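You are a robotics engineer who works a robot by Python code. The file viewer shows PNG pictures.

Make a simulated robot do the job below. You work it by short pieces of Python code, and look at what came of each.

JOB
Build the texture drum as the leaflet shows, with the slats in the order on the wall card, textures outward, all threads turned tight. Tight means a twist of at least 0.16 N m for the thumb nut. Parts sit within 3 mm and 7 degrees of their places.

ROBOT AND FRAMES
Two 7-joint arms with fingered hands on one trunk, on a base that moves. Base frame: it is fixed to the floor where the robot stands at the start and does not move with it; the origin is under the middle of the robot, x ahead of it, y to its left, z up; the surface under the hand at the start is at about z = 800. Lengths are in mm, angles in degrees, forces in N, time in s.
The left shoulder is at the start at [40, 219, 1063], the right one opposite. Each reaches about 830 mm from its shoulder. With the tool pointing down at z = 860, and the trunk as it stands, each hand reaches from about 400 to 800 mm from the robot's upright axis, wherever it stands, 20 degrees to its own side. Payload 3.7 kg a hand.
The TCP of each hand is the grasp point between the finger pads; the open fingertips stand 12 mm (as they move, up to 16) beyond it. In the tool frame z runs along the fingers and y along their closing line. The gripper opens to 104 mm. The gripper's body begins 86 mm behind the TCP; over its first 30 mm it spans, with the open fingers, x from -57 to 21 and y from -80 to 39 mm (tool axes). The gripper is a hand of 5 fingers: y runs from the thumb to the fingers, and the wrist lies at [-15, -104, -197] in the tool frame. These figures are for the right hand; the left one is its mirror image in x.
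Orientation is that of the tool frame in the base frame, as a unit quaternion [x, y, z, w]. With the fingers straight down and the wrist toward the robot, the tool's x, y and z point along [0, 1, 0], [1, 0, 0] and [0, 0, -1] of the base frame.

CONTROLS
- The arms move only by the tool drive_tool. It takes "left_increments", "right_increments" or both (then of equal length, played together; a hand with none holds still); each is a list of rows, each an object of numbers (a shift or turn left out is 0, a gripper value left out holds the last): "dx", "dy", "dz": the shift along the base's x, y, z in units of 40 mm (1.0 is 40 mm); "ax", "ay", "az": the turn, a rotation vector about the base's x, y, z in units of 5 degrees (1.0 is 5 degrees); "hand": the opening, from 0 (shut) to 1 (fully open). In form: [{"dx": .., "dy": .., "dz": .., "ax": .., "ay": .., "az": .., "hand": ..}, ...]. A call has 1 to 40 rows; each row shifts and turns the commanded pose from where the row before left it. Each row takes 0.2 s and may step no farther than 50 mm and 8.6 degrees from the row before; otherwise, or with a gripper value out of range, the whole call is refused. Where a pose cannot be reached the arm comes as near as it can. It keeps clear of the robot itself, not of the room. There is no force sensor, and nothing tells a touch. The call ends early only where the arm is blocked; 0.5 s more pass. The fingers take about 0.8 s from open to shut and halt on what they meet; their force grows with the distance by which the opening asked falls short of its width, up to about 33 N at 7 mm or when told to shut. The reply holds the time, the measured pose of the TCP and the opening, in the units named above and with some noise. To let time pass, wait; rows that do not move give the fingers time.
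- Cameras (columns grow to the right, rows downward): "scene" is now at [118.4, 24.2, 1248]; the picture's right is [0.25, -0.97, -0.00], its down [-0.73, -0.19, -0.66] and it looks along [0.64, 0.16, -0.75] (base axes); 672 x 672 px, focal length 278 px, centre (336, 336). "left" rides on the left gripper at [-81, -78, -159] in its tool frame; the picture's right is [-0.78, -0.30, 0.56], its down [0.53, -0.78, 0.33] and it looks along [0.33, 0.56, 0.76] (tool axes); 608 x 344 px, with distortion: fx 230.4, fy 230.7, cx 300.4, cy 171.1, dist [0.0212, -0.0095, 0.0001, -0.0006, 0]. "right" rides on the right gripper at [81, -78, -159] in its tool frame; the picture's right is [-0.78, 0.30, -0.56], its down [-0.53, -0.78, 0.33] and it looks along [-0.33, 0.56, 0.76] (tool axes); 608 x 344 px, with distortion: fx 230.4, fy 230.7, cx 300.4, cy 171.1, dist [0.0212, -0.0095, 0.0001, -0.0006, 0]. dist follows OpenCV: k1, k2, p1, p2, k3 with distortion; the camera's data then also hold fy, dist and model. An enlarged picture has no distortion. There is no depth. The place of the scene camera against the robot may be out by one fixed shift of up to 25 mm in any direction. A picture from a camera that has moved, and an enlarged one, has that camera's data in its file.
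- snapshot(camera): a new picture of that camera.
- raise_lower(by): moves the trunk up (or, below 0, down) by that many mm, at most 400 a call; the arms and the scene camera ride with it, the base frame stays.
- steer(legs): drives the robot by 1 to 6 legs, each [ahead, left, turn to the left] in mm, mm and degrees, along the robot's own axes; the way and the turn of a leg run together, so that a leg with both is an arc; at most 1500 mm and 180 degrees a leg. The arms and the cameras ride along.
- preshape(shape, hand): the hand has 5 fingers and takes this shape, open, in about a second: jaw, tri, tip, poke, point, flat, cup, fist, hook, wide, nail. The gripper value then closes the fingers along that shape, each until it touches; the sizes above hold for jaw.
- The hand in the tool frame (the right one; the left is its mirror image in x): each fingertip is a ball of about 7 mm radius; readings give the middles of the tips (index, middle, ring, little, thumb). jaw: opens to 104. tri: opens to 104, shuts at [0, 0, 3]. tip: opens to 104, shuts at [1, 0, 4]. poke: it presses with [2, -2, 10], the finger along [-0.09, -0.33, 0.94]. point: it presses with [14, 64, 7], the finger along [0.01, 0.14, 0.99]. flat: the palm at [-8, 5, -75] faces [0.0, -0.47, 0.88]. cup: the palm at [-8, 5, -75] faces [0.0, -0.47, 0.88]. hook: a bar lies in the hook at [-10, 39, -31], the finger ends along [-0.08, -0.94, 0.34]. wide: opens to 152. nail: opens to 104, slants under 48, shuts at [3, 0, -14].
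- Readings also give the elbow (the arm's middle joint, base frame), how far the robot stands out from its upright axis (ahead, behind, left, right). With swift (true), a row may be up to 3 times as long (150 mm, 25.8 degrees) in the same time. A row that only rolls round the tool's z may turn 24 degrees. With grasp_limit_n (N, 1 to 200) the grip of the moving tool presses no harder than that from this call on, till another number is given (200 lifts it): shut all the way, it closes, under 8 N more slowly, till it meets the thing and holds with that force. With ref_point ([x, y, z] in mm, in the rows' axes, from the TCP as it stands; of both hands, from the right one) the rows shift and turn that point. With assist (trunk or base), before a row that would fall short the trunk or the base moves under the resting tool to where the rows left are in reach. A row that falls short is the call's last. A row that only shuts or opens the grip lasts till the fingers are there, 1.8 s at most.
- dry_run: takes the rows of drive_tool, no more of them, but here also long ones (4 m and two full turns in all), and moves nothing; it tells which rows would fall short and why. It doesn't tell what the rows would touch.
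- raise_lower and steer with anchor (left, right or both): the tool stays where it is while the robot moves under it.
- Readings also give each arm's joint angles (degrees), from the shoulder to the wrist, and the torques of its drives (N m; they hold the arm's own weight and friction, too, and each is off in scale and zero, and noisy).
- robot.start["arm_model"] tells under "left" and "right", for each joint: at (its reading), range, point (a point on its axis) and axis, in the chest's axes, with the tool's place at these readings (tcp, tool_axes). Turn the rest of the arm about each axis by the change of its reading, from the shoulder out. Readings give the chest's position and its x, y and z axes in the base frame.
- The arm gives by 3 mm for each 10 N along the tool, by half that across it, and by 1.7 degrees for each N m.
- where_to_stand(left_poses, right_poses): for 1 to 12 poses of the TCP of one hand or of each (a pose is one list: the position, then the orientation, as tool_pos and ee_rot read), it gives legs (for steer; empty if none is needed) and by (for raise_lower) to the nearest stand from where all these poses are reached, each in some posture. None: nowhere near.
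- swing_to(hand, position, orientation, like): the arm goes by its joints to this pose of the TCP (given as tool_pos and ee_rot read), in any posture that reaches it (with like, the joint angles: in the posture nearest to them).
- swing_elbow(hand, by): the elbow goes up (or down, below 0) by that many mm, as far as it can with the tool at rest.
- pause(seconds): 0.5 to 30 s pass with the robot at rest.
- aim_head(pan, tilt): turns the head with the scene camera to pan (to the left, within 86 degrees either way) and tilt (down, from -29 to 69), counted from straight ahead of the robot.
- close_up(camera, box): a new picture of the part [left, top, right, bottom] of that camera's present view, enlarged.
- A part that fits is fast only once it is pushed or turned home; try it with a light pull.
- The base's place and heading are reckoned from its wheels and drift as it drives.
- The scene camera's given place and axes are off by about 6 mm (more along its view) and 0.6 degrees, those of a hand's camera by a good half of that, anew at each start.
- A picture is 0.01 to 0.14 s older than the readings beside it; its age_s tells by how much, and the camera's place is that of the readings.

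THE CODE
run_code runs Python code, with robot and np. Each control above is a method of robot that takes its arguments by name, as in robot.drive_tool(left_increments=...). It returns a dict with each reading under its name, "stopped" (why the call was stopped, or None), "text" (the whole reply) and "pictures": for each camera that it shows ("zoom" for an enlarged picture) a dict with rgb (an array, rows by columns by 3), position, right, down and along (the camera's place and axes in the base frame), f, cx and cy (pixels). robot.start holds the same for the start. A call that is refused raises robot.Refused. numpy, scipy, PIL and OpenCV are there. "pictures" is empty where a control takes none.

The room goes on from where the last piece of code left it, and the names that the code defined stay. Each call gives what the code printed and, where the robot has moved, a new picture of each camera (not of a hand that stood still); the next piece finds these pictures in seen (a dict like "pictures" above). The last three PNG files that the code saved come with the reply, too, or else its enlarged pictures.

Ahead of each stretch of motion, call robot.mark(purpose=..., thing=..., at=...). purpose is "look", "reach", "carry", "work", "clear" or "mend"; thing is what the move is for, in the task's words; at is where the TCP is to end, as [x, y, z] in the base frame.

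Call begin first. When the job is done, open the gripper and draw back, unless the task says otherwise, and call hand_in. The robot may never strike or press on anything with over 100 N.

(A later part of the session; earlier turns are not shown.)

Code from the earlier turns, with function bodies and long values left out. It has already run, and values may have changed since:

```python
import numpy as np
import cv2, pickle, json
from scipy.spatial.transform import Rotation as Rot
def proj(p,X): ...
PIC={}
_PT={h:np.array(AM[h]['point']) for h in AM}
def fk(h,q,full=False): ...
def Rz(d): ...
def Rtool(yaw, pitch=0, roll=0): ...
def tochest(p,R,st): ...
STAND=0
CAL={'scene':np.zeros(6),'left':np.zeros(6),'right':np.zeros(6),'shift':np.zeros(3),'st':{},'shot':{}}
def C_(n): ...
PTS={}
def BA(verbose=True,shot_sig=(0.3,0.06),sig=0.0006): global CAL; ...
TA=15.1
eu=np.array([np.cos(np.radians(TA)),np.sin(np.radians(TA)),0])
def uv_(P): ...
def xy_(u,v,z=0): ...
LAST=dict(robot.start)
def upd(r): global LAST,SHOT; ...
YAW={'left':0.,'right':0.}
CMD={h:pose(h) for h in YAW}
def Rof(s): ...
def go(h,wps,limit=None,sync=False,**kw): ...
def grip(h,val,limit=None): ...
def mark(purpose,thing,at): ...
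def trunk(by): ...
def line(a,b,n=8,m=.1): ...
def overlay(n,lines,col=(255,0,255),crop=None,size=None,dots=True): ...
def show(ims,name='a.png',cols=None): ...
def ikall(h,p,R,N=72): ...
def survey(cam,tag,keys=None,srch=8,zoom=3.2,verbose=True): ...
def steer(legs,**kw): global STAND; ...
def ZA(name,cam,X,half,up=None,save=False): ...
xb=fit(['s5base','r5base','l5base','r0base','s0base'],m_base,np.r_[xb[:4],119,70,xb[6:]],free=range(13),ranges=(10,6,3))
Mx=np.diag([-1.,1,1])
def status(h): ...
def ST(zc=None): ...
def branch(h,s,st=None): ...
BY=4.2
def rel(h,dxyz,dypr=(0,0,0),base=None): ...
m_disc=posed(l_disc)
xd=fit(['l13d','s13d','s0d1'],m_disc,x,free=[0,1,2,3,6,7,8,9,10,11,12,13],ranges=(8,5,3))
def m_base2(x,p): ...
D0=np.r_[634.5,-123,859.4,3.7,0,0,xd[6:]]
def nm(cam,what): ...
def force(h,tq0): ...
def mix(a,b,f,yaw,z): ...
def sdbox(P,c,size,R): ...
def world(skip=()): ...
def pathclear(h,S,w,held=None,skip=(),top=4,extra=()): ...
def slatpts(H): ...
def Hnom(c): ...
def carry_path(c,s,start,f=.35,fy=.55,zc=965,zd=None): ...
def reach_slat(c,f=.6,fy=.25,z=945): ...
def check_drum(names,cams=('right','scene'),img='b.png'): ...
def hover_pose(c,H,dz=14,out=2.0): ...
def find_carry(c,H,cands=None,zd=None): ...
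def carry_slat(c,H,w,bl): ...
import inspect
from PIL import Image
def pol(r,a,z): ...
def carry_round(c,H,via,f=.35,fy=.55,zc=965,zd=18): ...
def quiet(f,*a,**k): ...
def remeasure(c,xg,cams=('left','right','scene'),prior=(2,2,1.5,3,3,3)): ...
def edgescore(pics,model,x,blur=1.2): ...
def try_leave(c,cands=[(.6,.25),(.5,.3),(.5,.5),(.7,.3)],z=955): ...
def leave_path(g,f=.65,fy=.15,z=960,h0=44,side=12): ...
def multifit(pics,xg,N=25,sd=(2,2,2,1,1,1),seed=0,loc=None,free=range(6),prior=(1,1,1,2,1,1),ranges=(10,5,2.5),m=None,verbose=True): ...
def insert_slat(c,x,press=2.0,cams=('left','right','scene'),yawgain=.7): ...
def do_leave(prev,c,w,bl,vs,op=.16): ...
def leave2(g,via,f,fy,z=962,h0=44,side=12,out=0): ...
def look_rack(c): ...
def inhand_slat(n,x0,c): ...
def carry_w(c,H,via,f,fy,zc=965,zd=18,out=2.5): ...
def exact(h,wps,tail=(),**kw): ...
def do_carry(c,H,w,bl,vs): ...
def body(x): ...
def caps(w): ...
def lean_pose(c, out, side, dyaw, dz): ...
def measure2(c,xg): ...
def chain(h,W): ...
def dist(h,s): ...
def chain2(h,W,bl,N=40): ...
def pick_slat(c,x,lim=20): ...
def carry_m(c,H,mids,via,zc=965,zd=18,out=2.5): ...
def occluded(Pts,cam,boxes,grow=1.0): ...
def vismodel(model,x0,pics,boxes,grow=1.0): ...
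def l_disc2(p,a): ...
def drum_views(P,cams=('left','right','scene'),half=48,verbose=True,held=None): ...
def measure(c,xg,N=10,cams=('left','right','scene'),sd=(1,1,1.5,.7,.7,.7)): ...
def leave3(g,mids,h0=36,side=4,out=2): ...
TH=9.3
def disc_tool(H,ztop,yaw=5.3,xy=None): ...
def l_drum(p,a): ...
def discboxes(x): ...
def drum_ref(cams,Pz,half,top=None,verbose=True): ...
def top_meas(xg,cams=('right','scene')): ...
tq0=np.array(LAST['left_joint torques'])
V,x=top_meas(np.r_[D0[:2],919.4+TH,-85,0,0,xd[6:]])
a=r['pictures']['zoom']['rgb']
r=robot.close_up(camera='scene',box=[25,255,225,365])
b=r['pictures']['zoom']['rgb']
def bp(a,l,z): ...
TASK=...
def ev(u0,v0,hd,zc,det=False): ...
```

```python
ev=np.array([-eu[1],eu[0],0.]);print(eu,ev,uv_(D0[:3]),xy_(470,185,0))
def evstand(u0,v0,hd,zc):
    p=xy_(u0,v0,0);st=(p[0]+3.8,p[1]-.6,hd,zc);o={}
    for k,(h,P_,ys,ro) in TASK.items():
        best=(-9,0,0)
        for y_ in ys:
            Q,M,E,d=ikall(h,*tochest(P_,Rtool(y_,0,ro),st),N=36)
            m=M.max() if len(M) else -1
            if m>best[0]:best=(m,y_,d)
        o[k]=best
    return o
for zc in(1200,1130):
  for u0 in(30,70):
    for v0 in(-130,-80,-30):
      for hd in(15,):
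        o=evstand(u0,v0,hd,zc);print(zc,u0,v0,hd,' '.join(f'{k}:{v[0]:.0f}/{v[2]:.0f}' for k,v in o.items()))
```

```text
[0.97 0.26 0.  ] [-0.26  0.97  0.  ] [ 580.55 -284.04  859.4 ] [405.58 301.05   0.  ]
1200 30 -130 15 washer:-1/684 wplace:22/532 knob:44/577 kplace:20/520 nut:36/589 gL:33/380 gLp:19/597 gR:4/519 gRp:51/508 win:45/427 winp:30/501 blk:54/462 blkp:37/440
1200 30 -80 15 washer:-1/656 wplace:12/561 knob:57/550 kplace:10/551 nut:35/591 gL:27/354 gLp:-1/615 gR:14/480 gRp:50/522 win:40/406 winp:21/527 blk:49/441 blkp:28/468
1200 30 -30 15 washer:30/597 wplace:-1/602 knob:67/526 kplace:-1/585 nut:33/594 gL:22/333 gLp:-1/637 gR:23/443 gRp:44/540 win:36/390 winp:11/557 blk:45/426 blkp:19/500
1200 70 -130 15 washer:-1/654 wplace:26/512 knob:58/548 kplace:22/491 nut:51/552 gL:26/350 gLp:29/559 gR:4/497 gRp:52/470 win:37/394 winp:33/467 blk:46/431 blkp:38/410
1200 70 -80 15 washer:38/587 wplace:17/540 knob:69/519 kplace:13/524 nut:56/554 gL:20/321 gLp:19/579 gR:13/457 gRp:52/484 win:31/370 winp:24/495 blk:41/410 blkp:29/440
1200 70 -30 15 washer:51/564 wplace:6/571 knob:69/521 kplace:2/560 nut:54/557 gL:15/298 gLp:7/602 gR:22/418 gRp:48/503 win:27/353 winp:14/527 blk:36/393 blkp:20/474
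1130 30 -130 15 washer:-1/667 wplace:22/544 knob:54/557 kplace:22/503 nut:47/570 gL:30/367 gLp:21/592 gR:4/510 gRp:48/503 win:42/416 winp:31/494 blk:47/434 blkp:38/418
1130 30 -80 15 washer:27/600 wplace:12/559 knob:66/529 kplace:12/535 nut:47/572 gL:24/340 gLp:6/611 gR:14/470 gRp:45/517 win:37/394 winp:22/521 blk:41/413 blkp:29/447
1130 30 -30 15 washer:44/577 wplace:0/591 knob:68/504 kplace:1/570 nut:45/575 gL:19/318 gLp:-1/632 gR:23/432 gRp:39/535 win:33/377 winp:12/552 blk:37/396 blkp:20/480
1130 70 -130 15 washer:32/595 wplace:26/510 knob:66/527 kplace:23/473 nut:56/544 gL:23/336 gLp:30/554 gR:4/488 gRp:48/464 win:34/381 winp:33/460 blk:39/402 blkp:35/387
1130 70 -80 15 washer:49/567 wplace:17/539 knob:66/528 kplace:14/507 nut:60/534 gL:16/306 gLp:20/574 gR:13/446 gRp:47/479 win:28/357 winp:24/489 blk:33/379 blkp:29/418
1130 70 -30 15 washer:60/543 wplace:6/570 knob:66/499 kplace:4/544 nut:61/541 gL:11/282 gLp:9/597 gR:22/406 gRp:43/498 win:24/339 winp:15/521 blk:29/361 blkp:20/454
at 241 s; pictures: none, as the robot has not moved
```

```python
TASK['gR']=('right',xy_(470,113,905),[TA],22);TASK['gRp']=('right',bp(0,-76,930),[94],22)
TASK['gL']=('left',xy_(470,256,905),[TA],-20);TASK['gLp']=('left',bp(0,76,930),[-86],-20)
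TASK['wplace']=('left',bp(0,0,957),[-60,-45,-30,-15],0)
for u0,v0,hd in[(80,-90,15),(80,-110,15),(80,-110,25),(80,-90,5),(95,-120,15),(95,-140,22),(80,-60,0)]:
    o=evstand(u0,v0,hd,1200);print(u0,v0,hd,' '.join(f'{k}:{v[0]:.0f}/{v[2]:.0f}' for k,v in o.items()))
def stof(u0,v0,hd,zc=1200):
    p=xy_(u0,v0,0);return (p[0]+3.8,p[1]-.6,hd,zc)
st=stof(85,-110,15)
for h in('right','left'):
  for yw in range(-120,181,20):print(h,yw,branch(h,np.r_[bp(0,0,968),yw,0,0],st))
```

```text
80 -90 15 washer:40/584 wplace:19/526 knob:70/518 kplace:15/510 nut:57/544 gL:24/342 gLp:-1/632 gR:18/432 gRp:35/546 win:30/366 winp:26/482 blk:40/406 blkp:31/427
80 -110 15 washer:32/595 wplace:23/514 knob:66/529 kplace:19/497 nut:55/543 gL:27/354 gLp:-1/625 gR:15/448 gRp:38/540 win:32/375 winp:30/470 blk:42/415 blkp:34/415
80 -110 25 washer:-1/662 wplace:9/548 knob:55/556 kplace:7/526 nut:68/522 gL:33/380 gLp:-1/661 gR:24/420 gRp:41/508 win:40/407 winp:17/503 blk:49/443 blkp:24/444
80 -90 5 washer:52/561 wplace:33/491 knob:66/528 kplace:27/480 nut:39/580 gL:20/323 gLp:26/594 gR:9/457 gRp:31/582 win:24/340 winp:39/447 blk:34/383 blkp:37/397
95 -120 15 washer:36/589 wplace:26/497 knob:67/525 kplace:21/480 nut:58/541 gL:26/351 gLp:12/607 gR:12/448 gRp:40/524 win:30/368 winp:32/452 blk:40/409 blkp:36/399
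95 -140 22 washer:-1/660 wplace:20/510 knob:56/554 kplace:17/488 nut:67/516 gL:33/381 gLp:-1/626 gR:15/447 gRp:42/495 win:38/399 winp:27/465 blk:47/436 blkp:33/408
80 -60 0 washer:63/535 wplace:35/507 knob:59/538 kplace:27/485 nut:27/601 gL:14/296 gLp:30/588 gR:10/448 gRp:15/609 win:18/314 winp:40/448 blk:29/361 blkp:38/401
right -120 d 536 m 13 [ 106   10 -131   65  -58  102   -3] | none
right -100 d 509 m 15 [ 108   11 -128   75  -70  100  -13] | m  8 [ 112    7 -137   75  118  -94  164]
right -80 d 475 m 18 [ 109   15 -126   86  -82   97  -23] | m 16 [ 112   13 -130   86  102  -93  156]
right -60 d 439 m 22 [ 110   19 -124   96  -94   93  -34] | m 22 [ 110   19 -124   96   86  -93  146]
right -40 d 404 m 25 [ 110   25 -122  105 -106   88  -46] | m 25 [ 110   25 -122  105   74  -88  134]
right -20 d 374 m 29 [ 104   35 -114  112 -120   86  -64] | m 29 [ 104   35 -114  112   60  -86  116]
right 0 d 357 m 28 [ 105   42 -115  116 -125   73  -81] | m 28 [ 105   42 -115  116   55  -73   99]
right 20 d 354 m 27 [ 105   48 -116  117 -125   59 -103] | m 27 [ 57  46 -56 117  43 -86  53]
right 40 d 368 m 30 [ 103   53 -114  114 -115   46 -132] | m 30 [ 53  48 -49 114  54 -76  28]
right 60 d 395 m 11 [  34   16   -6  107 -136  104  161] | m 37 [ 52  48 -46 107  69 -73   1]
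right 80 d 429 m 25 [ 108   50 -122   98  -60   38  146] | m 46 [ 91  54 -98  98 106 -49 -27]
right 100 d 466 m 47 [ 89  49 -96  88 -60  60 125] | m 49 [ 84  49 -88  88 115 -63 -54]
right 120 d 500 m 44 [  92   42 -100   78  -50   71  101] | m 38 [ 84  43 -87  78 121 -77 -75]
right 140 d 529 m 33 [  97   34 -111   68  -41   82   79] | m 29 [ 91  35 -99  68 131 -86 -97]
right 160 d 550 m 23 [ 100   25 -120   59  -36   92   59] | m 22 [  98   26 -114   59  140  -93 -119]
right 180 d 562 m 16 [ 102   17 -129   54  -34   99   40] | m 16 [ 102   17 -129   54  146  -99 -140]
left -120 d 632 none | none
left -100 d 596 m  8 [ 86 -15 -89  33 -59  75 107] | m  8 [ 86 -15 -89  33 121 -75 -73]
left -80 d 560 m 18 [ 85  -5 -89  55 -71  59 138] | m 18 [ 85  -5 -89  55 109 -59 -42]
left -60 d 528 m 15 [ 106   -7 -124   68  -44   30  157] | m 23 [ 86   0 -91  68  92 -51  -8]
left -40 d 505 m 22 [  96   -1 -105   76  -98   43 -150] | m 23 [ 84   0 -89  76  69 -55  26]
left -20 d 495 m 21 [  85   -2  -91   79 -124   64 -126] | m 21 [ 85  -2 -91  79  56 -64  54]
left 0 d 501 m 16 [  85   -7  -91   77 -130   77 -105] | m 16 [ 85  -7 -91  77  50 -77  75]
left 20 d 521 m  9 [  85  -14  -91   71 -132   89  -90] | m  9 [ 85 -14 -91  71  48 -89  90]
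left 40 d 551 none | none
left 60 d 587 none | none
left 80 d 623 none | none
left 100 d 656 none | none
left 120 d 682 none | none
left 140 d 699 none | none
left 160 d 706 none | none
left 180 d 702 none | none
at 241 s; pictures: none, as the robot has not moved
```

```python
NS=np.r_[xy_(85,-95,0)[:2],9.0];OS=np.array(LAST['robot x, y, heading'])
def ride(s,A,B):
    # where a pose held by the robot at stand A is when the robot stands at B
    s=np.array(s,float).copy();d=B[2]-A[2];s[:3]=np.r_[B[:2],0]+Rz(d)@(s[:3]-np.r_[A[:2],0]);s[3]+=d;return s
Lnew=np.r_[xy_(520,440,970),TA-5,0,0];Rnew=np.array([592,-340,972,25,0,22.])
Lold=ride(Lnew,NS,OS);Rold=ride(Rnew,NS,OS);print(NS,Lold,Rold,uv_(Lold[:3]),uv_(Rold[:3]))
print(branch('left',Lold));print(branch('right',Rold))
Q,M,E,d=ikall('right',*tochest(Rold[:3],Rof(Rold),ST()))
k=(Q[:,5]<0)&(M>12)
for q,m_,e in list(zip(Q[k],M[k],E[k]))[::3]:print(np.round(q),round(m_),np.round(e))
```

```text
[106.81 -69.58   9.  ] [485.57 243.3  970.     1.3    0.     0.  ] [ 550.   -677.67  972.     16.2     0.     22.  ] [532.18 108.41 970.  ] [ 354.48 -797.55  972.  ]
d 439 m 37 [109  17 110  96 109  78  63] | m 43 [ 75 104 -85  96  98 -43 -10]
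d 401 m 27 [-28 120  -5 106 -10  22 135] | m 38 [ 60  86 -68 106 108 -45   1]
[ 10.  57.   7. 106.  83. -78.   4.] 37 [  87. -487. -163.]
[ 13.  46.  14. 106.  74. -90.   2.] 25 [ 107. -450. -206.]
[  18.   35.   21.  106.   66. -101.   -3.] 14 [ 135. -406. -237.]
[ 108.   -7.  119.  106.  -73.  -92. -107.] 16 [ 342. -199.   91.]
[ 118.   -0.  129.  106.  -81.  -80. -110.] 18 [ 324. -233.  137.]
[ 60.  86. -68. 106. 108. -45.   1.] 38 [  77. -534.  -13.]
[ 11.  76. -10. 106.  97. -57.   4.] 38 [  73. -526.  -73.]
[  9.  65.   2. 106.  88. -69.   5.] 38 [  78. -506. -129.]
[-28. 112.   1. 106. 147. -25. -25.] 17 [ 111. -512.   99.]
[-33. 101.  16. 106. 122. -34.  -7.] 33 [  90. -529.   45.]
at 241 s; pictures: none, as the robot has not moved
```

```python
def fkw(h,q,st=None):
    x_,y_,hd,zc=st or ST();pos,Rt,Pj,A=fk(h,q,True);M=Rz(hd);o=np.array([x_,y_,zc]);return M@pos+o,M@Rt,Pj@M.T+o
def swing_sim(h,q1,w=45,n=15,st=None,q0=None,pr=True):
    q0=np.array(LAST[h+'_joint angles'] if q0 is None else q0);C=caps(w);L=np.vstack([line(a,b,7,0) for a,b,r in C]);rr=np.repeat([r for a,b,r in C],7)
    if h=='left':L=L@Mx
    B=world();B['top']=([*D0[:2],925],[109,109,12],0);best={}
    for t in np.linspace(0,1,n):
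        p,R,Pj=fkw(h,q0+(np.array(q1)-q0)*t,st);Pts=p+L@R.T
        for k,b in B.items():best[k]=min(best.get(k,999),round(float((sdbox(Pts,*b)-rr).min())))
        if pr:print(round(t,2),np.round(uv_(p)),'z axis',np.round(R[:,2],2),'elbow',np.round(uv_(Pj[3])))
    print(sorted((v,k) for k,v in best.items())[:5])
swing_sim('right',[60,86,-68,106,108,-45,1]);swing_sim('right',[11,76,-10,106,97,-57,4])
```

```text
0.0 [ 481. -484.  965.] z axis [-0.17  0.38 -0.91] elbow [ 212. -817. 1206.]
0.07 [ 470. -465.  992.] z axis [-0.32  0.66 -0.68] elbow [ 197. -829. 1196.]
0.14 [ 474. -460. 1030.] z axis [-0.32  0.88 -0.36] elbow [ 182. -840. 1188.]
0.21 [ 491. -475. 1071.] z axis [-0.17  0.99 -0.02] elbow [ 165. -850. 1180.]
0.29 [ 516. -509. 1105.] z axis [0.08 0.96 0.27] elbow [ 148. -859. 1174.]
0.36 [ 541. -560. 1126.] z axis [0.39 0.81 0.45] elbow [ 129. -867. 1169.]
0.43 [ 560. -623. 1130.] z axis [0.68 0.55 0.48] elbow [ 111. -874. 1165.]
0.5 [ 568. -688. 1117.] z axis [0.89 0.26 0.37] elbow [  92. -880. 1163.]
0.57 [ 561. -748. 1091.] z axis [ 0.99 -0.02  0.13] elbow [  72. -884. 1162.]
0.64 [ 541. -796. 1055.] z axis [ 0.96 -0.22 -0.17] elbow [  53. -888. 1162.]
0.71 [ 509. -828. 1018.] z axis [ 0.82 -0.31 -0.49] elbow [  34. -891. 1164.]
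0.79 [ 470. -840.  987.] z axis [ 0.59 -0.28 -0.76] elbow [  15. -893. 1168.]
0.86 [ 428. -836.  967.] z axis [ 0.34 -0.13 -0.93] elbow [  -4. -893. 1173.]
0.93 [ 389. -819.  962.] z axis [ 0.09  0.1  -0.99] elbow [ -22. -893. 1180.]
1.0 [ 355. -794.  975.] z axis [-0.11  0.37 -0.92] elbow [ -39. -891. 1188.]
[(123, 'leaflet2'), (141, 'top'), (145, 'table'), (152, 'blue'), (153, 'base')]
0.0 [ 481. -484.  965.] z axis [-0.17  0.38 -0.91] elbow [ 212. -817. 1206.]
0.07 [ 471. -448. 1001.] z axis [-0.32  0.7  -0.64] elbow [ 200. -826. 1182.]
0.14 [ 478. -437. 1051.] z axis [-0.32  0.91 -0.26] elbow [ 186. -834. 1161.]
0.21 [ 499. -454. 1101.] z axis [-0.16  0.98  0.14] elbow [ 169. -842. 1141.]
0.29 [ 526. -498. 1140.] z axis [0.11 0.88 0.45] elbow [ 150. -848. 1125.]
0.36 [ 552. -563. 1159.] z axis [0.42 0.66 0.62] elbow [ 130. -854. 1111.]
0.43 [ 570. -638. 1156.] z axis [0.7  0.36 0.61] elbow [ 108. -859. 1101.]
0.5 [ 574. -712. 1132.] z axis [0.9  0.05 0.44] elbow [  87. -864. 1094.]
0.57 [ 563. -775. 1095.] z axis [ 0.97 -0.2   0.16] elbow [  65. -868. 1089.]
0.64 [ 539. -822. 1051.] z axis [ 0.92 -0.35 -0.18] elbow [  43. -871. 1089.]
0.71 [ 506. -849. 1009.] z axis [ 0.77 -0.38 -0.51] elbow [  23. -874. 1091.]
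0.79 [ 467. -856.  977.] z axis [ 0.56 -0.29 -0.77] elbow [   4. -877. 1096.]
0.86 [ 427. -846.  958.] z axis [ 0.33 -0.11 -0.94] elbow [ -14. -879. 1104.]
0.93 [ 389. -824.  956.] z axis [ 0.1   0.12 -0.99] elbow [ -29. -881. 1115.]
1.0 [ 354. -795.  972.] z axis [-0.1   0.36 -0.93] elbow [ -41. -882. 1127.]
[(123, 'leaflet2'), (129, 'top'), (139, 'table'), (142, 'blue'), (142, 'blueT')]
at 241 s; pictures: none, as the robot has not moved
```

```python
pts=np.array([xy_(u,v,z) for u,v in[(-30,-880),(100,-900),(200,-900)] for z in(0,300,600,900,1100)])
best=[]
for k,p in PIC.items():
    if p.get('cam') in('left','right') and p['rgb'].shape[1]==608 and p.get('stand')==1:
        d=pts-p['position'];f=d@np.array(p['along'])>100
        if f.any():
            q=proj(p,pts[f]);ins=((q>0)&(q<[608,344])).all(1).sum()
            if ins:best.append((ins,k))
best.sort(reverse=True);print(best[:6])
if best:
    show([cv2.resize(overlay(k,[pts[(pts-PIC[k]['position'])@np.array(PIC[k]['along'])>100]]),None,fx=2,fy=2,interpolation=cv2.INTER_CUBIC) for _,k in best[:2]],'a.png',cols=1)
```

```text
[(np.int64(9), 'l34t'), (np.int64(9), 'l154t'), (np.int64(9), 'l133t'), (np.int64(8), 'l114t'), (np.int64(6), 'v5l'), (np.int64(5), 'v5l_5')]
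at 241 s; pictures: a.png
```

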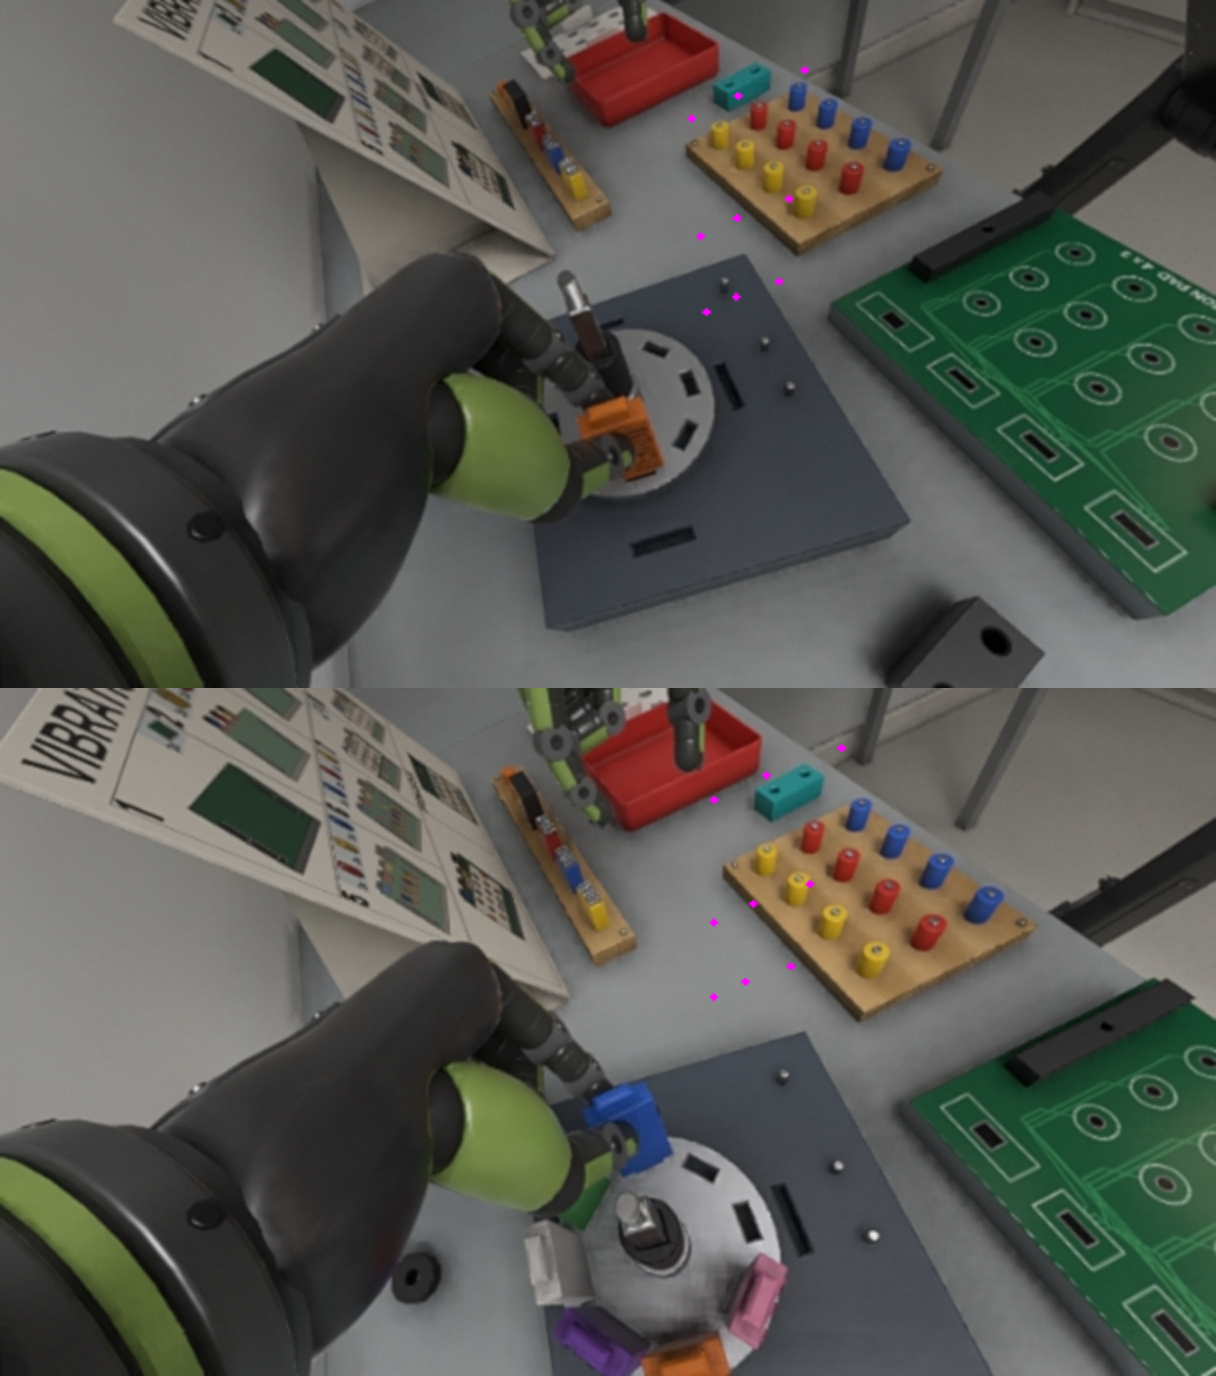

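```python
swing_sim('right',[10,57,7,106,83,-78,4],pr=False)
cur=CMD['left'];W=[np.r_[cur[:2],1002,cur[3],0,0],np.r_[545,60,1002,0,0,0],Lold];kw=dict(blend=[25,80],vs=[18,42,42],w=8)
ok,t,S=exact('left',W,**kw);print(t,len(S),pathclear('left',S[2:],42,skip=('table',),top=4))
if ok:
    mark('clear','top disc',W[0]);grip('left',.40)
    mark('reach','orange washer',Lold);go('left',W,**kw)
    V,x=top_meas(np.r_[D0[:2],919.4+TH,-85,0,0,xd[6:]])
```

```text
[(123, 'leaflet2'), (123, 'top'), (136, 'blueT'), (137, 'blue'), (138, 'yellow')]
every row is in reach 16 [(15.0, 'thread', 0, 0.3), (18.4, 'shaft', 0, 0.0), (35.7, 'redT', 6, 0.0), (39.6, 'whiteT', 0, 0.0)]
left true [ 632.87 -122.56  942.89   -1.59    1.12   -2.88] err [ 0.07  0.93  0.57 -0.51 -0.08 -0.17] w 43.8 q [-60. 138.  36. 112.  51. -37.  91.] elb [ 370.   86. 1310.] t 243.3
[[-8.2, 27.5, 2.9], [7.7, 27.7, 4.0], [24.6, -6.7, -56.7], [37.1, -8.9, -61.7], [0.1, -28.8, 1.7]]
left true [486.08 242.54 971.2    0.96  -0.16   0.01] err [ 0.52 -0.77  1.2  -0.34 -0.16  0.01] w 43.7 q [ 28. 109. -53.  96. 117. -30. -17.] elb [ 119.  189. 1285.] t 246.9
right drum [-0.64 -2.9   2.6 ] 4.96 score 1.05
scene drum [-1.72 -1.07  1.76] 4.66 score 1.08
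1.025 [ 634.73 -122.77  928.61  -85.04   -0.35   -0.08]
1.022 [ 634.81 -122.75  928.58  -85.06   -0.33   -0.08]
1.022 [ 634.52 -122.76  928.66  -84.93   -0.37    0.02]
underside centre - shaft [0.25 0.18] z 919.3 yaw 4.96 tilt [-0.35 -0.08]
at 247 s; pictures: scene, left, a.png
```

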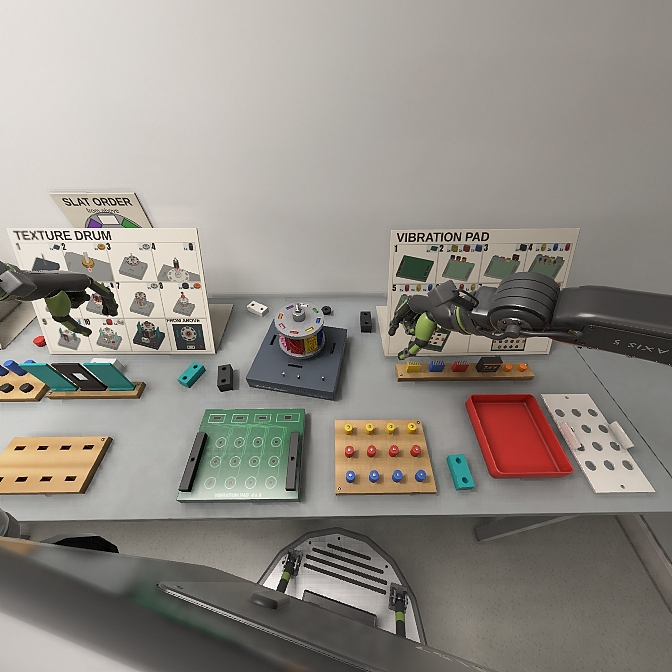

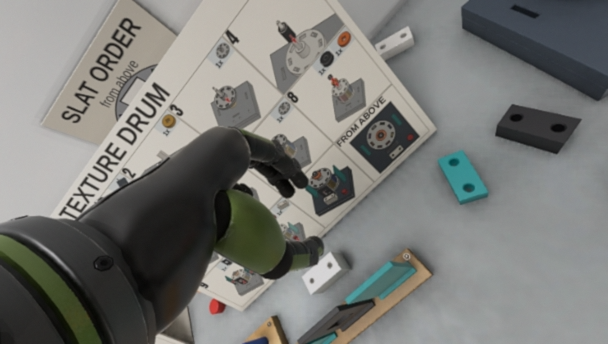

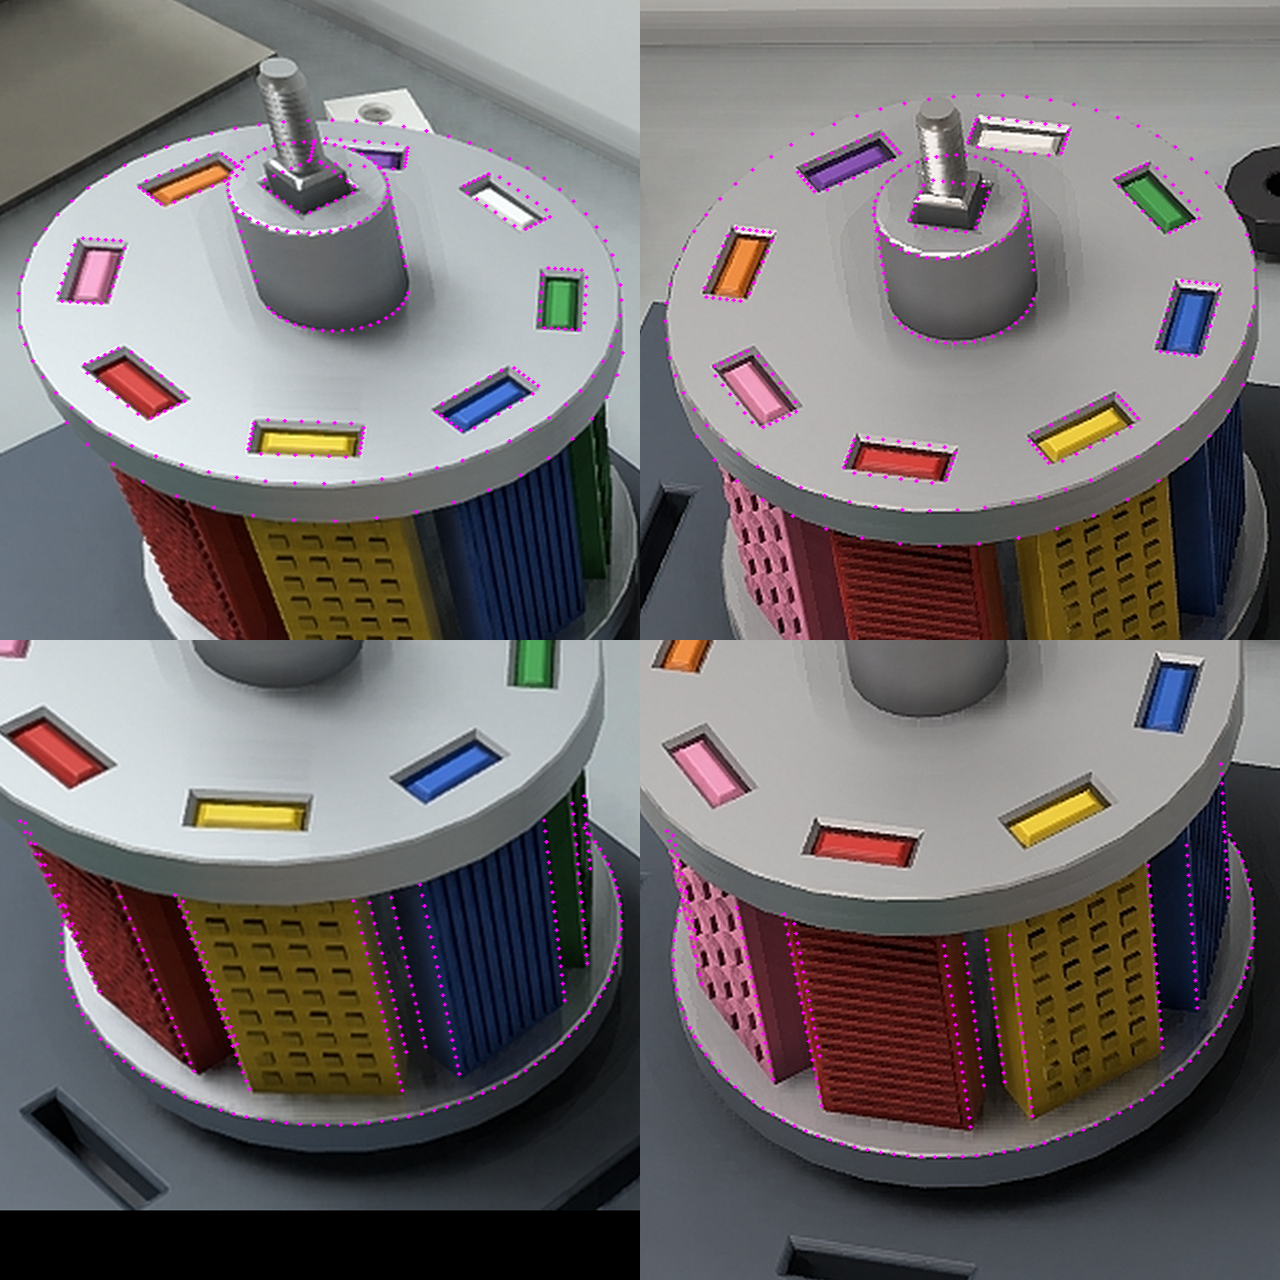

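```python
ZA('Lblk1','left',xy_(528,191,820),50);ZA('Lpl1','left',xy_(470,150,860),110);ZA('Spl1','scene',xy_(470,185,860),130)
ZA('Snut1','scene',[795,-135.7,808],25);ZA('Rthr1','right',np.r_[D0[:2],960],20);ZA('Sthr1','scene',np.r_[D0[:2],960],20);ZA('Lkn1','left',xy_(616,409,808),30)
def cr(n,X,half,size=600):
    p=C_(n);q=proj(p,X);r=half*p['f']/((np.array(X)-p['position'])@p['along']);s=size/(2*r)
    return cv2.warpAffine(p['rgb'],np.array([[s,0,-(q[0]-r)*s],[0,s,-(q[1]-r)*s]]),(size,size),flags=cv2.INTER_CUBIC)
show([cr('Lblk1',xy_(528,191,820),55),cr('Lpl1',xy_(470,150,860),110),cr('Snut1',[795,-135.7,808],25),cr('Rthr1',np.r_[D0[:2],960],22),cr('Sthr1',np.r_[D0[:2],960],22),cr('Lkn1',xy_(616,409,808),35)],'a.png',cols=3)
```

```text
at 247 s; pictures: a.png
```

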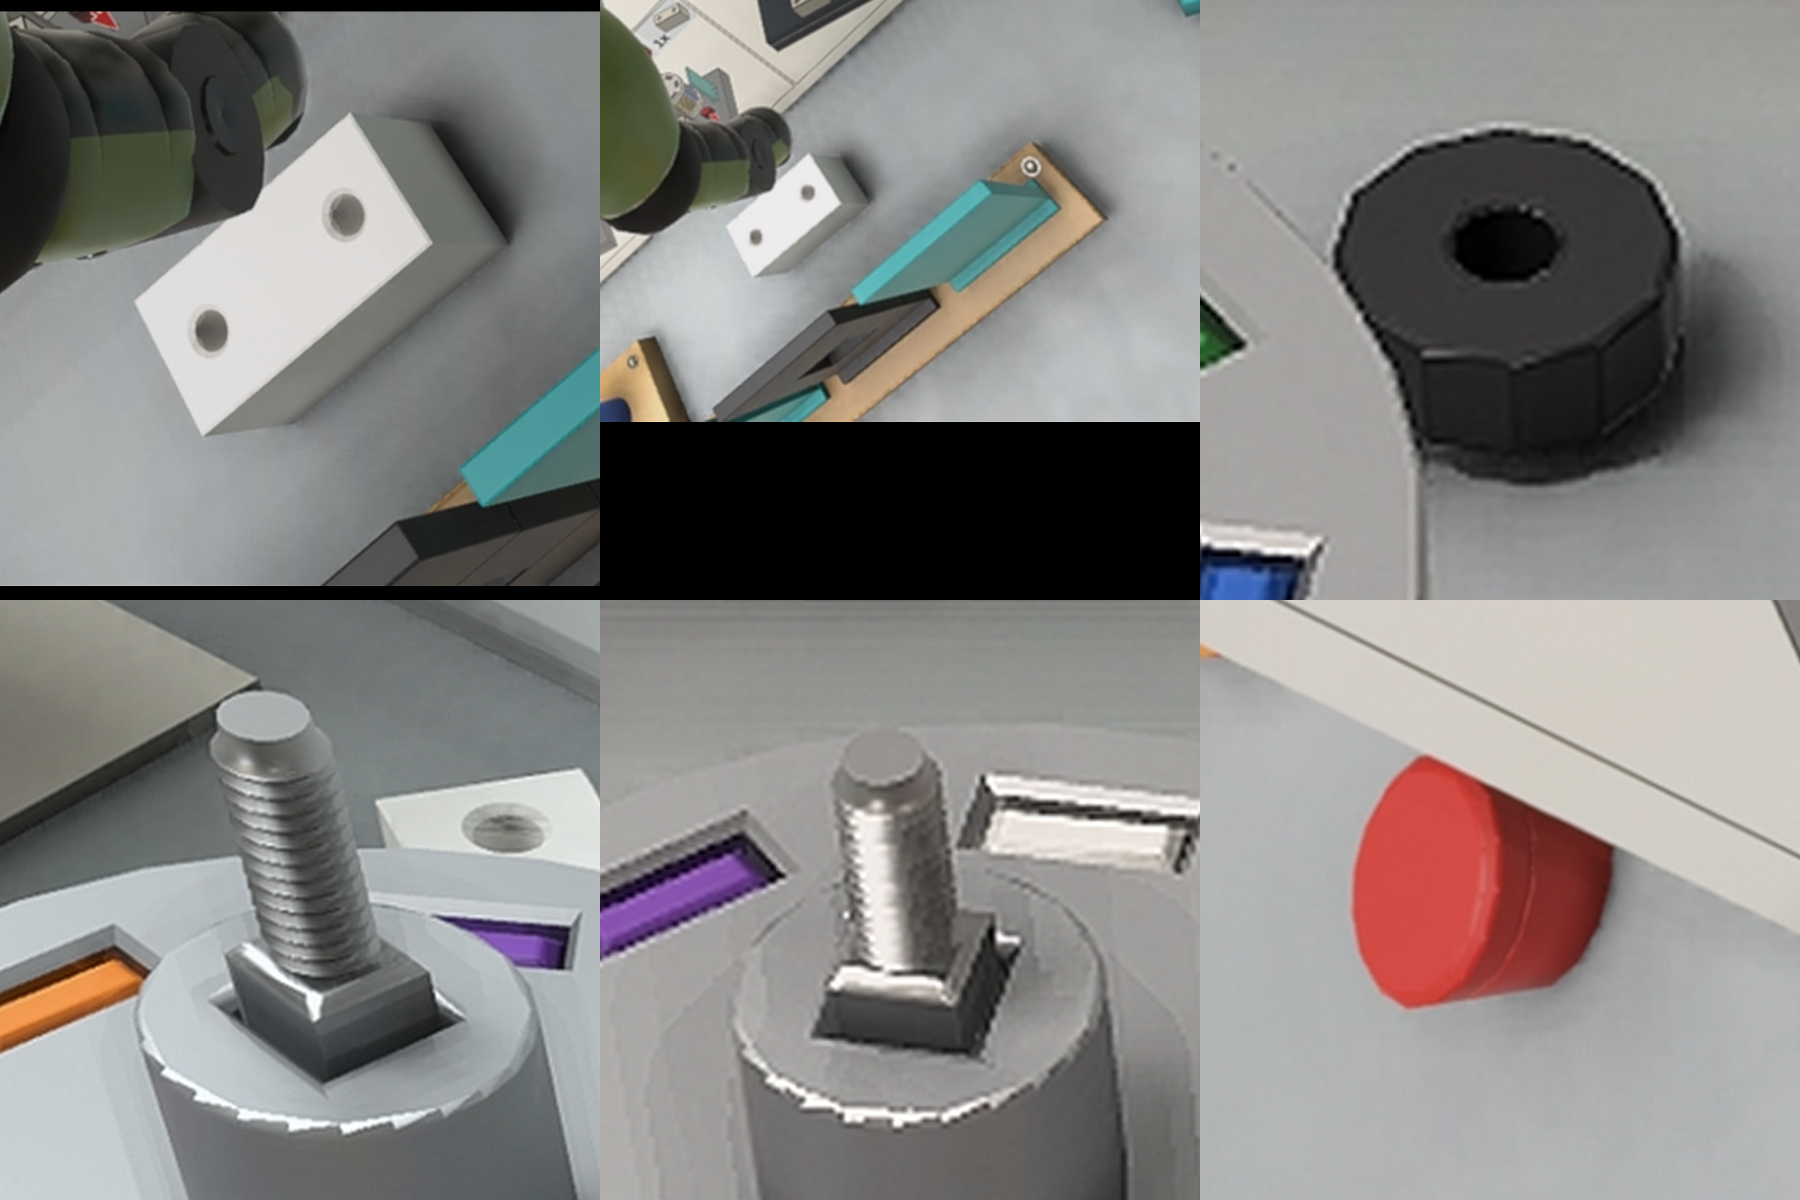

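```python
mark('reach','thumb nut',Rold)
r=upd(robot.swing_to(hand='right',position=[float(v) for v in Rold[:3]],orientation=[float(v) for v in Rot.from_matrix(Rof(Rold)).as_quat()],like=[10,57,7,106,83,-78,4]))
YAW['right']=Rold[3];CMD['right']=Rold.copy();status('right');print(r['text'][:300])
```

```text
right true [ 550.17 -676.78  973.05   16.35   -0.03   21.83] err [ 0.16  0.88  1.05  0.15 -0.03 -0.17] w 44.6 q [ 10.  58.   7. 106.  83. -78.   4.] elb [ 200. -822. 1039.] t 251.9
t: 251.9
left_tool_pos: [486.0, 243.2, 971.9]
left_ee_rot: [0.7, 0.714, 0.0, -0.002]
left_width: 43.7
left_shape: tri
left_fingertips: [[-8.2, 27.5, 2.9], [7.7, 27.7, 4.0], [24.6, -6.7, -56.7], [37.1, -8.9, -61.7], [0.1, -28.8, 1.7]]
left_joint angles: [28.6, 109.0, -53.3, 95.6, 116.9, -30.0, -17.5]
at 252 s; pictures: scene, right
```

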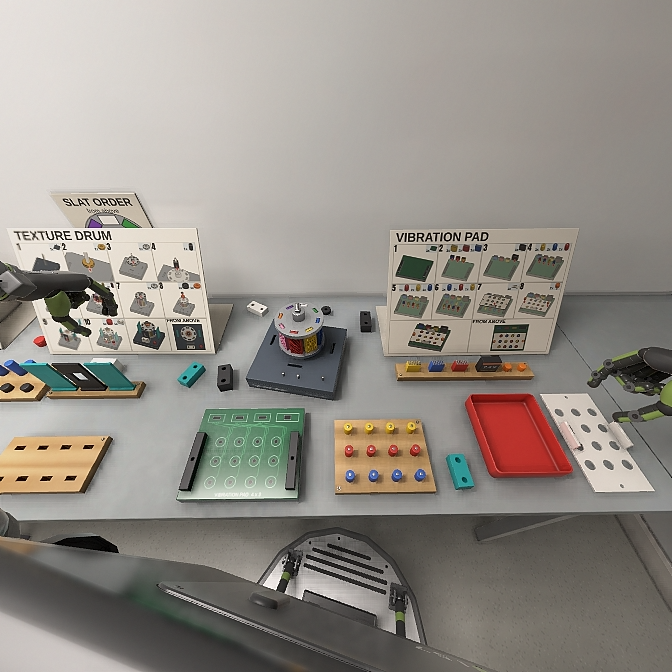

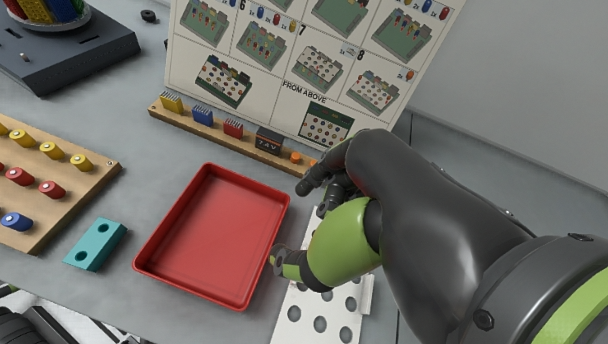

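```python
OS=np.array(LAST['robot x, y, heading']);th=np.radians(NS[2]-OS[2]);dd=(Rz(-OS[2])@np.r_[NS[:2]-OS[:2],0])[:2]
Vm=lambda t:np.array([[np.sin(t),-(1-np.cos(t))],[1-np.cos(t),np.sin(t)]])/t
leg=np.linalg.solve(Vm(th),dd);print(leg,np.degrees(th))
for h in('left','right'):
    S=np.array([ride(CMD[h],OS,np.r_[OS[:2]+(Rz(OS[2])@np.r_[Vm(th*f)@leg*f,0])[:2],OS[2]+np.degrees(th)*f]) for f in np.linspace(.01,1,12)])
    print(h,pathclear(h,S,45,skip=('table',),top=3))
mark('reach','orange washer',Lnew)
r=steer([[float(leg[0]),float(leg[1]),float(np.degrees(th))]]);print(r['stopped'])
```

```text
[ 16.33 266.43] 8.8
left [(52.0, 'tealL', 6, 5.7), (52.3, 'tealR', 6, 0.0), (52.7, 'window', 6, 1.3)]
right [(125.1, 'leaflet2', 1, 11.0), (154.3, 'blue', 0, 11.0), (155.2, 'blueT', 0, 11.0)]
[111.3, -72.4, 9.1] [491.0, 317.0, 644.0, 557.0] [109.2, -71.9, 1200.1] {'left': array([386.  , 560.9 , 971.3 ,  10.3 ,  -0.16,   0.01]), 'right': array([ 594.2 , -340.2 ,  972.9 ,   25.61,    0.12,   21.87])} 254.4
None
at 254 s; pictures: scene, right, left
```

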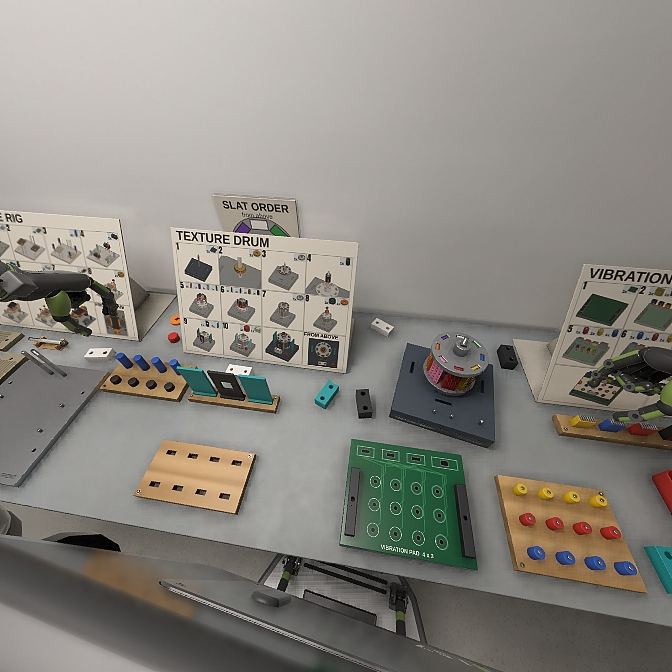

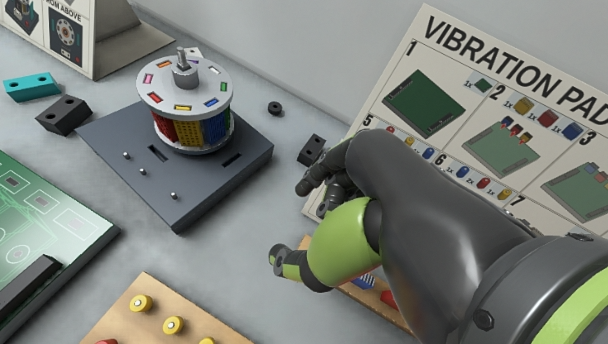

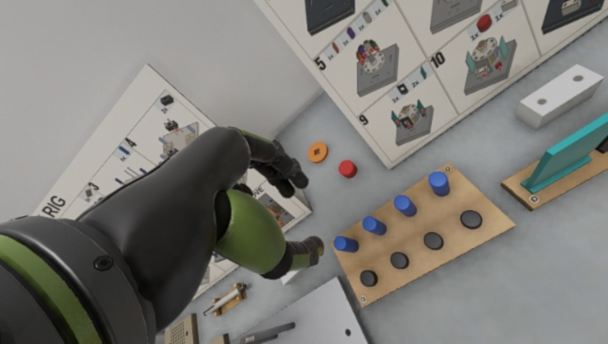

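```python
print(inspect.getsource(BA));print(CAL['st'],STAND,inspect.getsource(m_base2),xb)
PTS1={k:v.copy() for k,v in PTS.items()};import copy;CAL1=copy.deepcopy(CAL)
for cam in('scene','left','right'):survey(cam,'w2',srch=20)
```

```text
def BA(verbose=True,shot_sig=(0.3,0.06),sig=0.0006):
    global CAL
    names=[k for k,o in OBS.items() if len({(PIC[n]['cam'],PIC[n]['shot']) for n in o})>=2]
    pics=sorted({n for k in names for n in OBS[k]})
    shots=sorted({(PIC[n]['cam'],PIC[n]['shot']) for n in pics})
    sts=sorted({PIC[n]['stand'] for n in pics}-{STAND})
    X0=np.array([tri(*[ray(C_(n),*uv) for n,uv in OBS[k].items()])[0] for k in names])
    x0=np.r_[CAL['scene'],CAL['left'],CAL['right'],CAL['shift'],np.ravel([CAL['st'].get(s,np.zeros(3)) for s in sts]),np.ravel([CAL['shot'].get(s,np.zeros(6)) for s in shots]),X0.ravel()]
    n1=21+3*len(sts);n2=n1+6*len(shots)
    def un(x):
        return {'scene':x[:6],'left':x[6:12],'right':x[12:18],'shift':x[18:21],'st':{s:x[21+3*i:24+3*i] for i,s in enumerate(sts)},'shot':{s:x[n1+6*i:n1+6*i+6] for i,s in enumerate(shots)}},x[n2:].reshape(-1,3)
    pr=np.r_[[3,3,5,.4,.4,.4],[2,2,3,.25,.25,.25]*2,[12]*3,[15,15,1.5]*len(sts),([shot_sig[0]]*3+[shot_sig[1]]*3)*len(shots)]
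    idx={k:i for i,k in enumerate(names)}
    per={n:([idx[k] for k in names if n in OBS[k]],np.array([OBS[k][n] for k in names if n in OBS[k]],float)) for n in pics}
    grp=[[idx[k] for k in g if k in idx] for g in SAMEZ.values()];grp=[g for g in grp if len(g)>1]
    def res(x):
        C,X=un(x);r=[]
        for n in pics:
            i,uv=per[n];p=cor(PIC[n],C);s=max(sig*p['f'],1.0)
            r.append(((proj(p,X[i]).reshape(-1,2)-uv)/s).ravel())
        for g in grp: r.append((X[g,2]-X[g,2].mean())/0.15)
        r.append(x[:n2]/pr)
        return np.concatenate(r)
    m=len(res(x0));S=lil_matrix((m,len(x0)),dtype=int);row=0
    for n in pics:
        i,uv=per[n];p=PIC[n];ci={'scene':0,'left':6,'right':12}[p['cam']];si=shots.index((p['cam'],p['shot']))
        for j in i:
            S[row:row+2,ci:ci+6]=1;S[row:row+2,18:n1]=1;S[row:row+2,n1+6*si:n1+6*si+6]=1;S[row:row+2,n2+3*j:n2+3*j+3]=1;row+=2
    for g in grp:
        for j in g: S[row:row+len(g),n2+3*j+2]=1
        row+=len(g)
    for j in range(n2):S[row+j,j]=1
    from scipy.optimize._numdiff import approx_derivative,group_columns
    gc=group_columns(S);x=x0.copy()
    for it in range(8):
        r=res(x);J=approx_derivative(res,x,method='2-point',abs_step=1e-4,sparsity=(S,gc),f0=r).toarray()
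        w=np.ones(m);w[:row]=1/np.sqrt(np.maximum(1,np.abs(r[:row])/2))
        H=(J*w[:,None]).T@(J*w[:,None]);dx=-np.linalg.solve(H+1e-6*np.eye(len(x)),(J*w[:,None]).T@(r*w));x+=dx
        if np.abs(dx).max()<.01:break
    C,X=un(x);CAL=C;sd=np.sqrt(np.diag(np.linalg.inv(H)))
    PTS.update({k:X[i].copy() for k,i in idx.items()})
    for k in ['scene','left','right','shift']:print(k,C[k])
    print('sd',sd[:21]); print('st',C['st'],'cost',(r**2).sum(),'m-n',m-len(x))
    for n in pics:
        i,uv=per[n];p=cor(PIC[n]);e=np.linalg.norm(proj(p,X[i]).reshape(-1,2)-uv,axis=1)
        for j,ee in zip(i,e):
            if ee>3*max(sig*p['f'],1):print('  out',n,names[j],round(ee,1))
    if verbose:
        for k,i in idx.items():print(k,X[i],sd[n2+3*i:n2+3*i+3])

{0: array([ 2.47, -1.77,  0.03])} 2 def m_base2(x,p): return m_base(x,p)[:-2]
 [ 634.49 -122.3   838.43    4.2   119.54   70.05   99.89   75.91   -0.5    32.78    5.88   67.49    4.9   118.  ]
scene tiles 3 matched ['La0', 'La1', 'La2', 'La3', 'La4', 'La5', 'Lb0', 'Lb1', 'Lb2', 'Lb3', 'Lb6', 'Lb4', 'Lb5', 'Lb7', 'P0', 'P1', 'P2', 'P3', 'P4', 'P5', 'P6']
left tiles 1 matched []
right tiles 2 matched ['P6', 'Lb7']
at 254 s; pictures: 1444_zoom.png, 1446_zoom.png, 1447_zoom.png
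```

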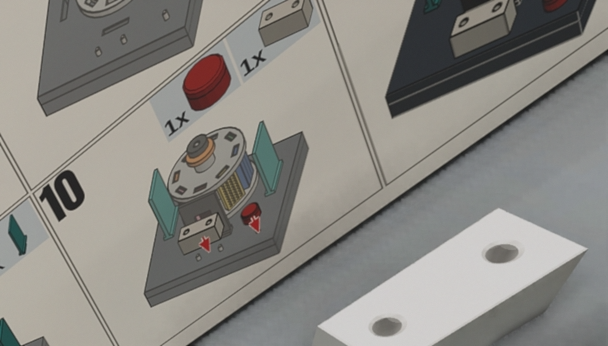

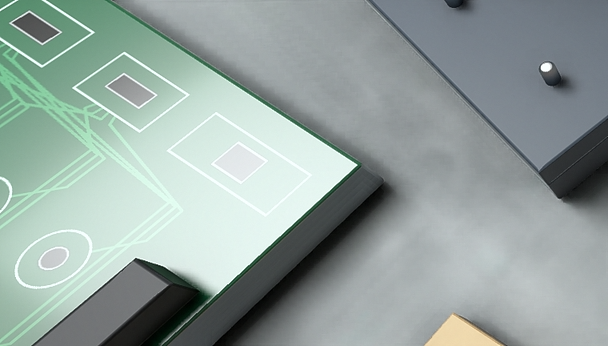

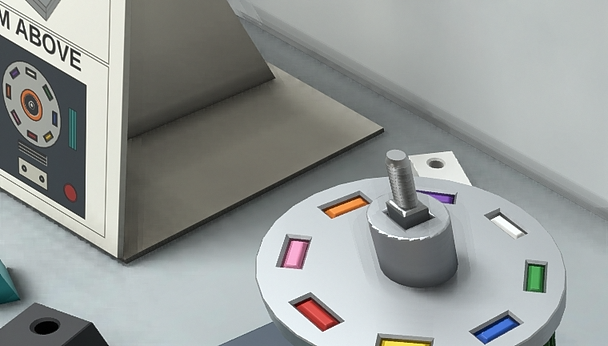

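```python
BA(verbose=False)
for k in('scene','left','right','shift'):print(k,CAL[k]-CAL1[k])
s1=CAL['st'][1];T12=lambda P_:Rz(s1[2])@(np.array(P_,float)-[500,0,0])+[500+s1[0],s1[1],0]
print('drum predicted',T12(D0[:3]))
XT=np.r_[T12(np.r_[D0[:2],928.65]),5+s1[2],0,0,xd[6:]];ims=[];pics=[]
for cam in('scene','right'):
    n=nm(cam,'top');ZA(n,cam,XT[:3],70);pics.append(n)
    x=multifit([n],XT,N=10,sd=(2,2,0,.5,0,0),free=[0,1,3],m=m_disc,ranges=(14,7,2.5));ims.append(overlay(n,m_disc(x,C_(n)),crop=20,size=600))
x=multifit(pics,XT,N=10,sd=(2,2,1,.5,0,0),free=[0,1,2,3],m=m_disc,ranges=(14,7,2.5));show(ims,'a.png')
```

```text
scene [ 0.08  0.91  1.79  0.15 -0.18 -0.12]
left [ 2.06  2.1  -2.21  0.2  -0.33  0.14]
right [ 2.72  0.06  5.21  0.07 -0.13 -0.08]
shift [ -3.39  -4.   -17.8 ]
sd [2.91 2.91 4.62 0.06 0.06 0.06 0.74 0.94 0.84 0.06 0.07 0.06 0.82 0.98 0.95 0.07 0.07 0.07 3.84 3.06 4.05]
st {0: array([2.67, 1.44, 0.18]), 1: array([0.01, 3.07, 0.16])} cost 196.8688797089505 m-n 452
  out r5base p3 3.4
  out r5base sL3 3.9
  out s0base p3 4.0
scene [-0.09 -0.03 -0.1  -0.04  0.03  0.03]
left [ 0.15 -0.16 -0.31 -0.01  0.04  0.03]
right [ 0.46  0.19 -0.33 -0.04  0.03  0.03]
shift [-0.33 -0.25  0.5 ]
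drum predicted [ 634.84 -119.56  859.4 ]
1.0 [ 634.71 -119.79  928.65    5.16    0.      0.  ]
1.0 [ 634.69 -119.8   928.65    5.15    0.      0.  ]
1.0 [ 634.69 -119.8   928.65    5.15    0.      0.  ]
1.048 [ 634.54 -119.13  928.65    5.14    0.      0.  ]
1.047 [ 634.53 -119.14  928.65    5.15    0.      0.  ]
1.046 [ 634.53 -119.14  928.65    5.15    0.      0.  ]
1.034 [ 634.24 -119.7   929.15    5.17    0.      0.  ]
1.033 [ 634.27 -119.7   929.15    5.14    0.      0.  ]
1.033 [ 634.28 -119.7   929.16    5.16    0.      0.  ]
at 254 s; pictures: a.png
```

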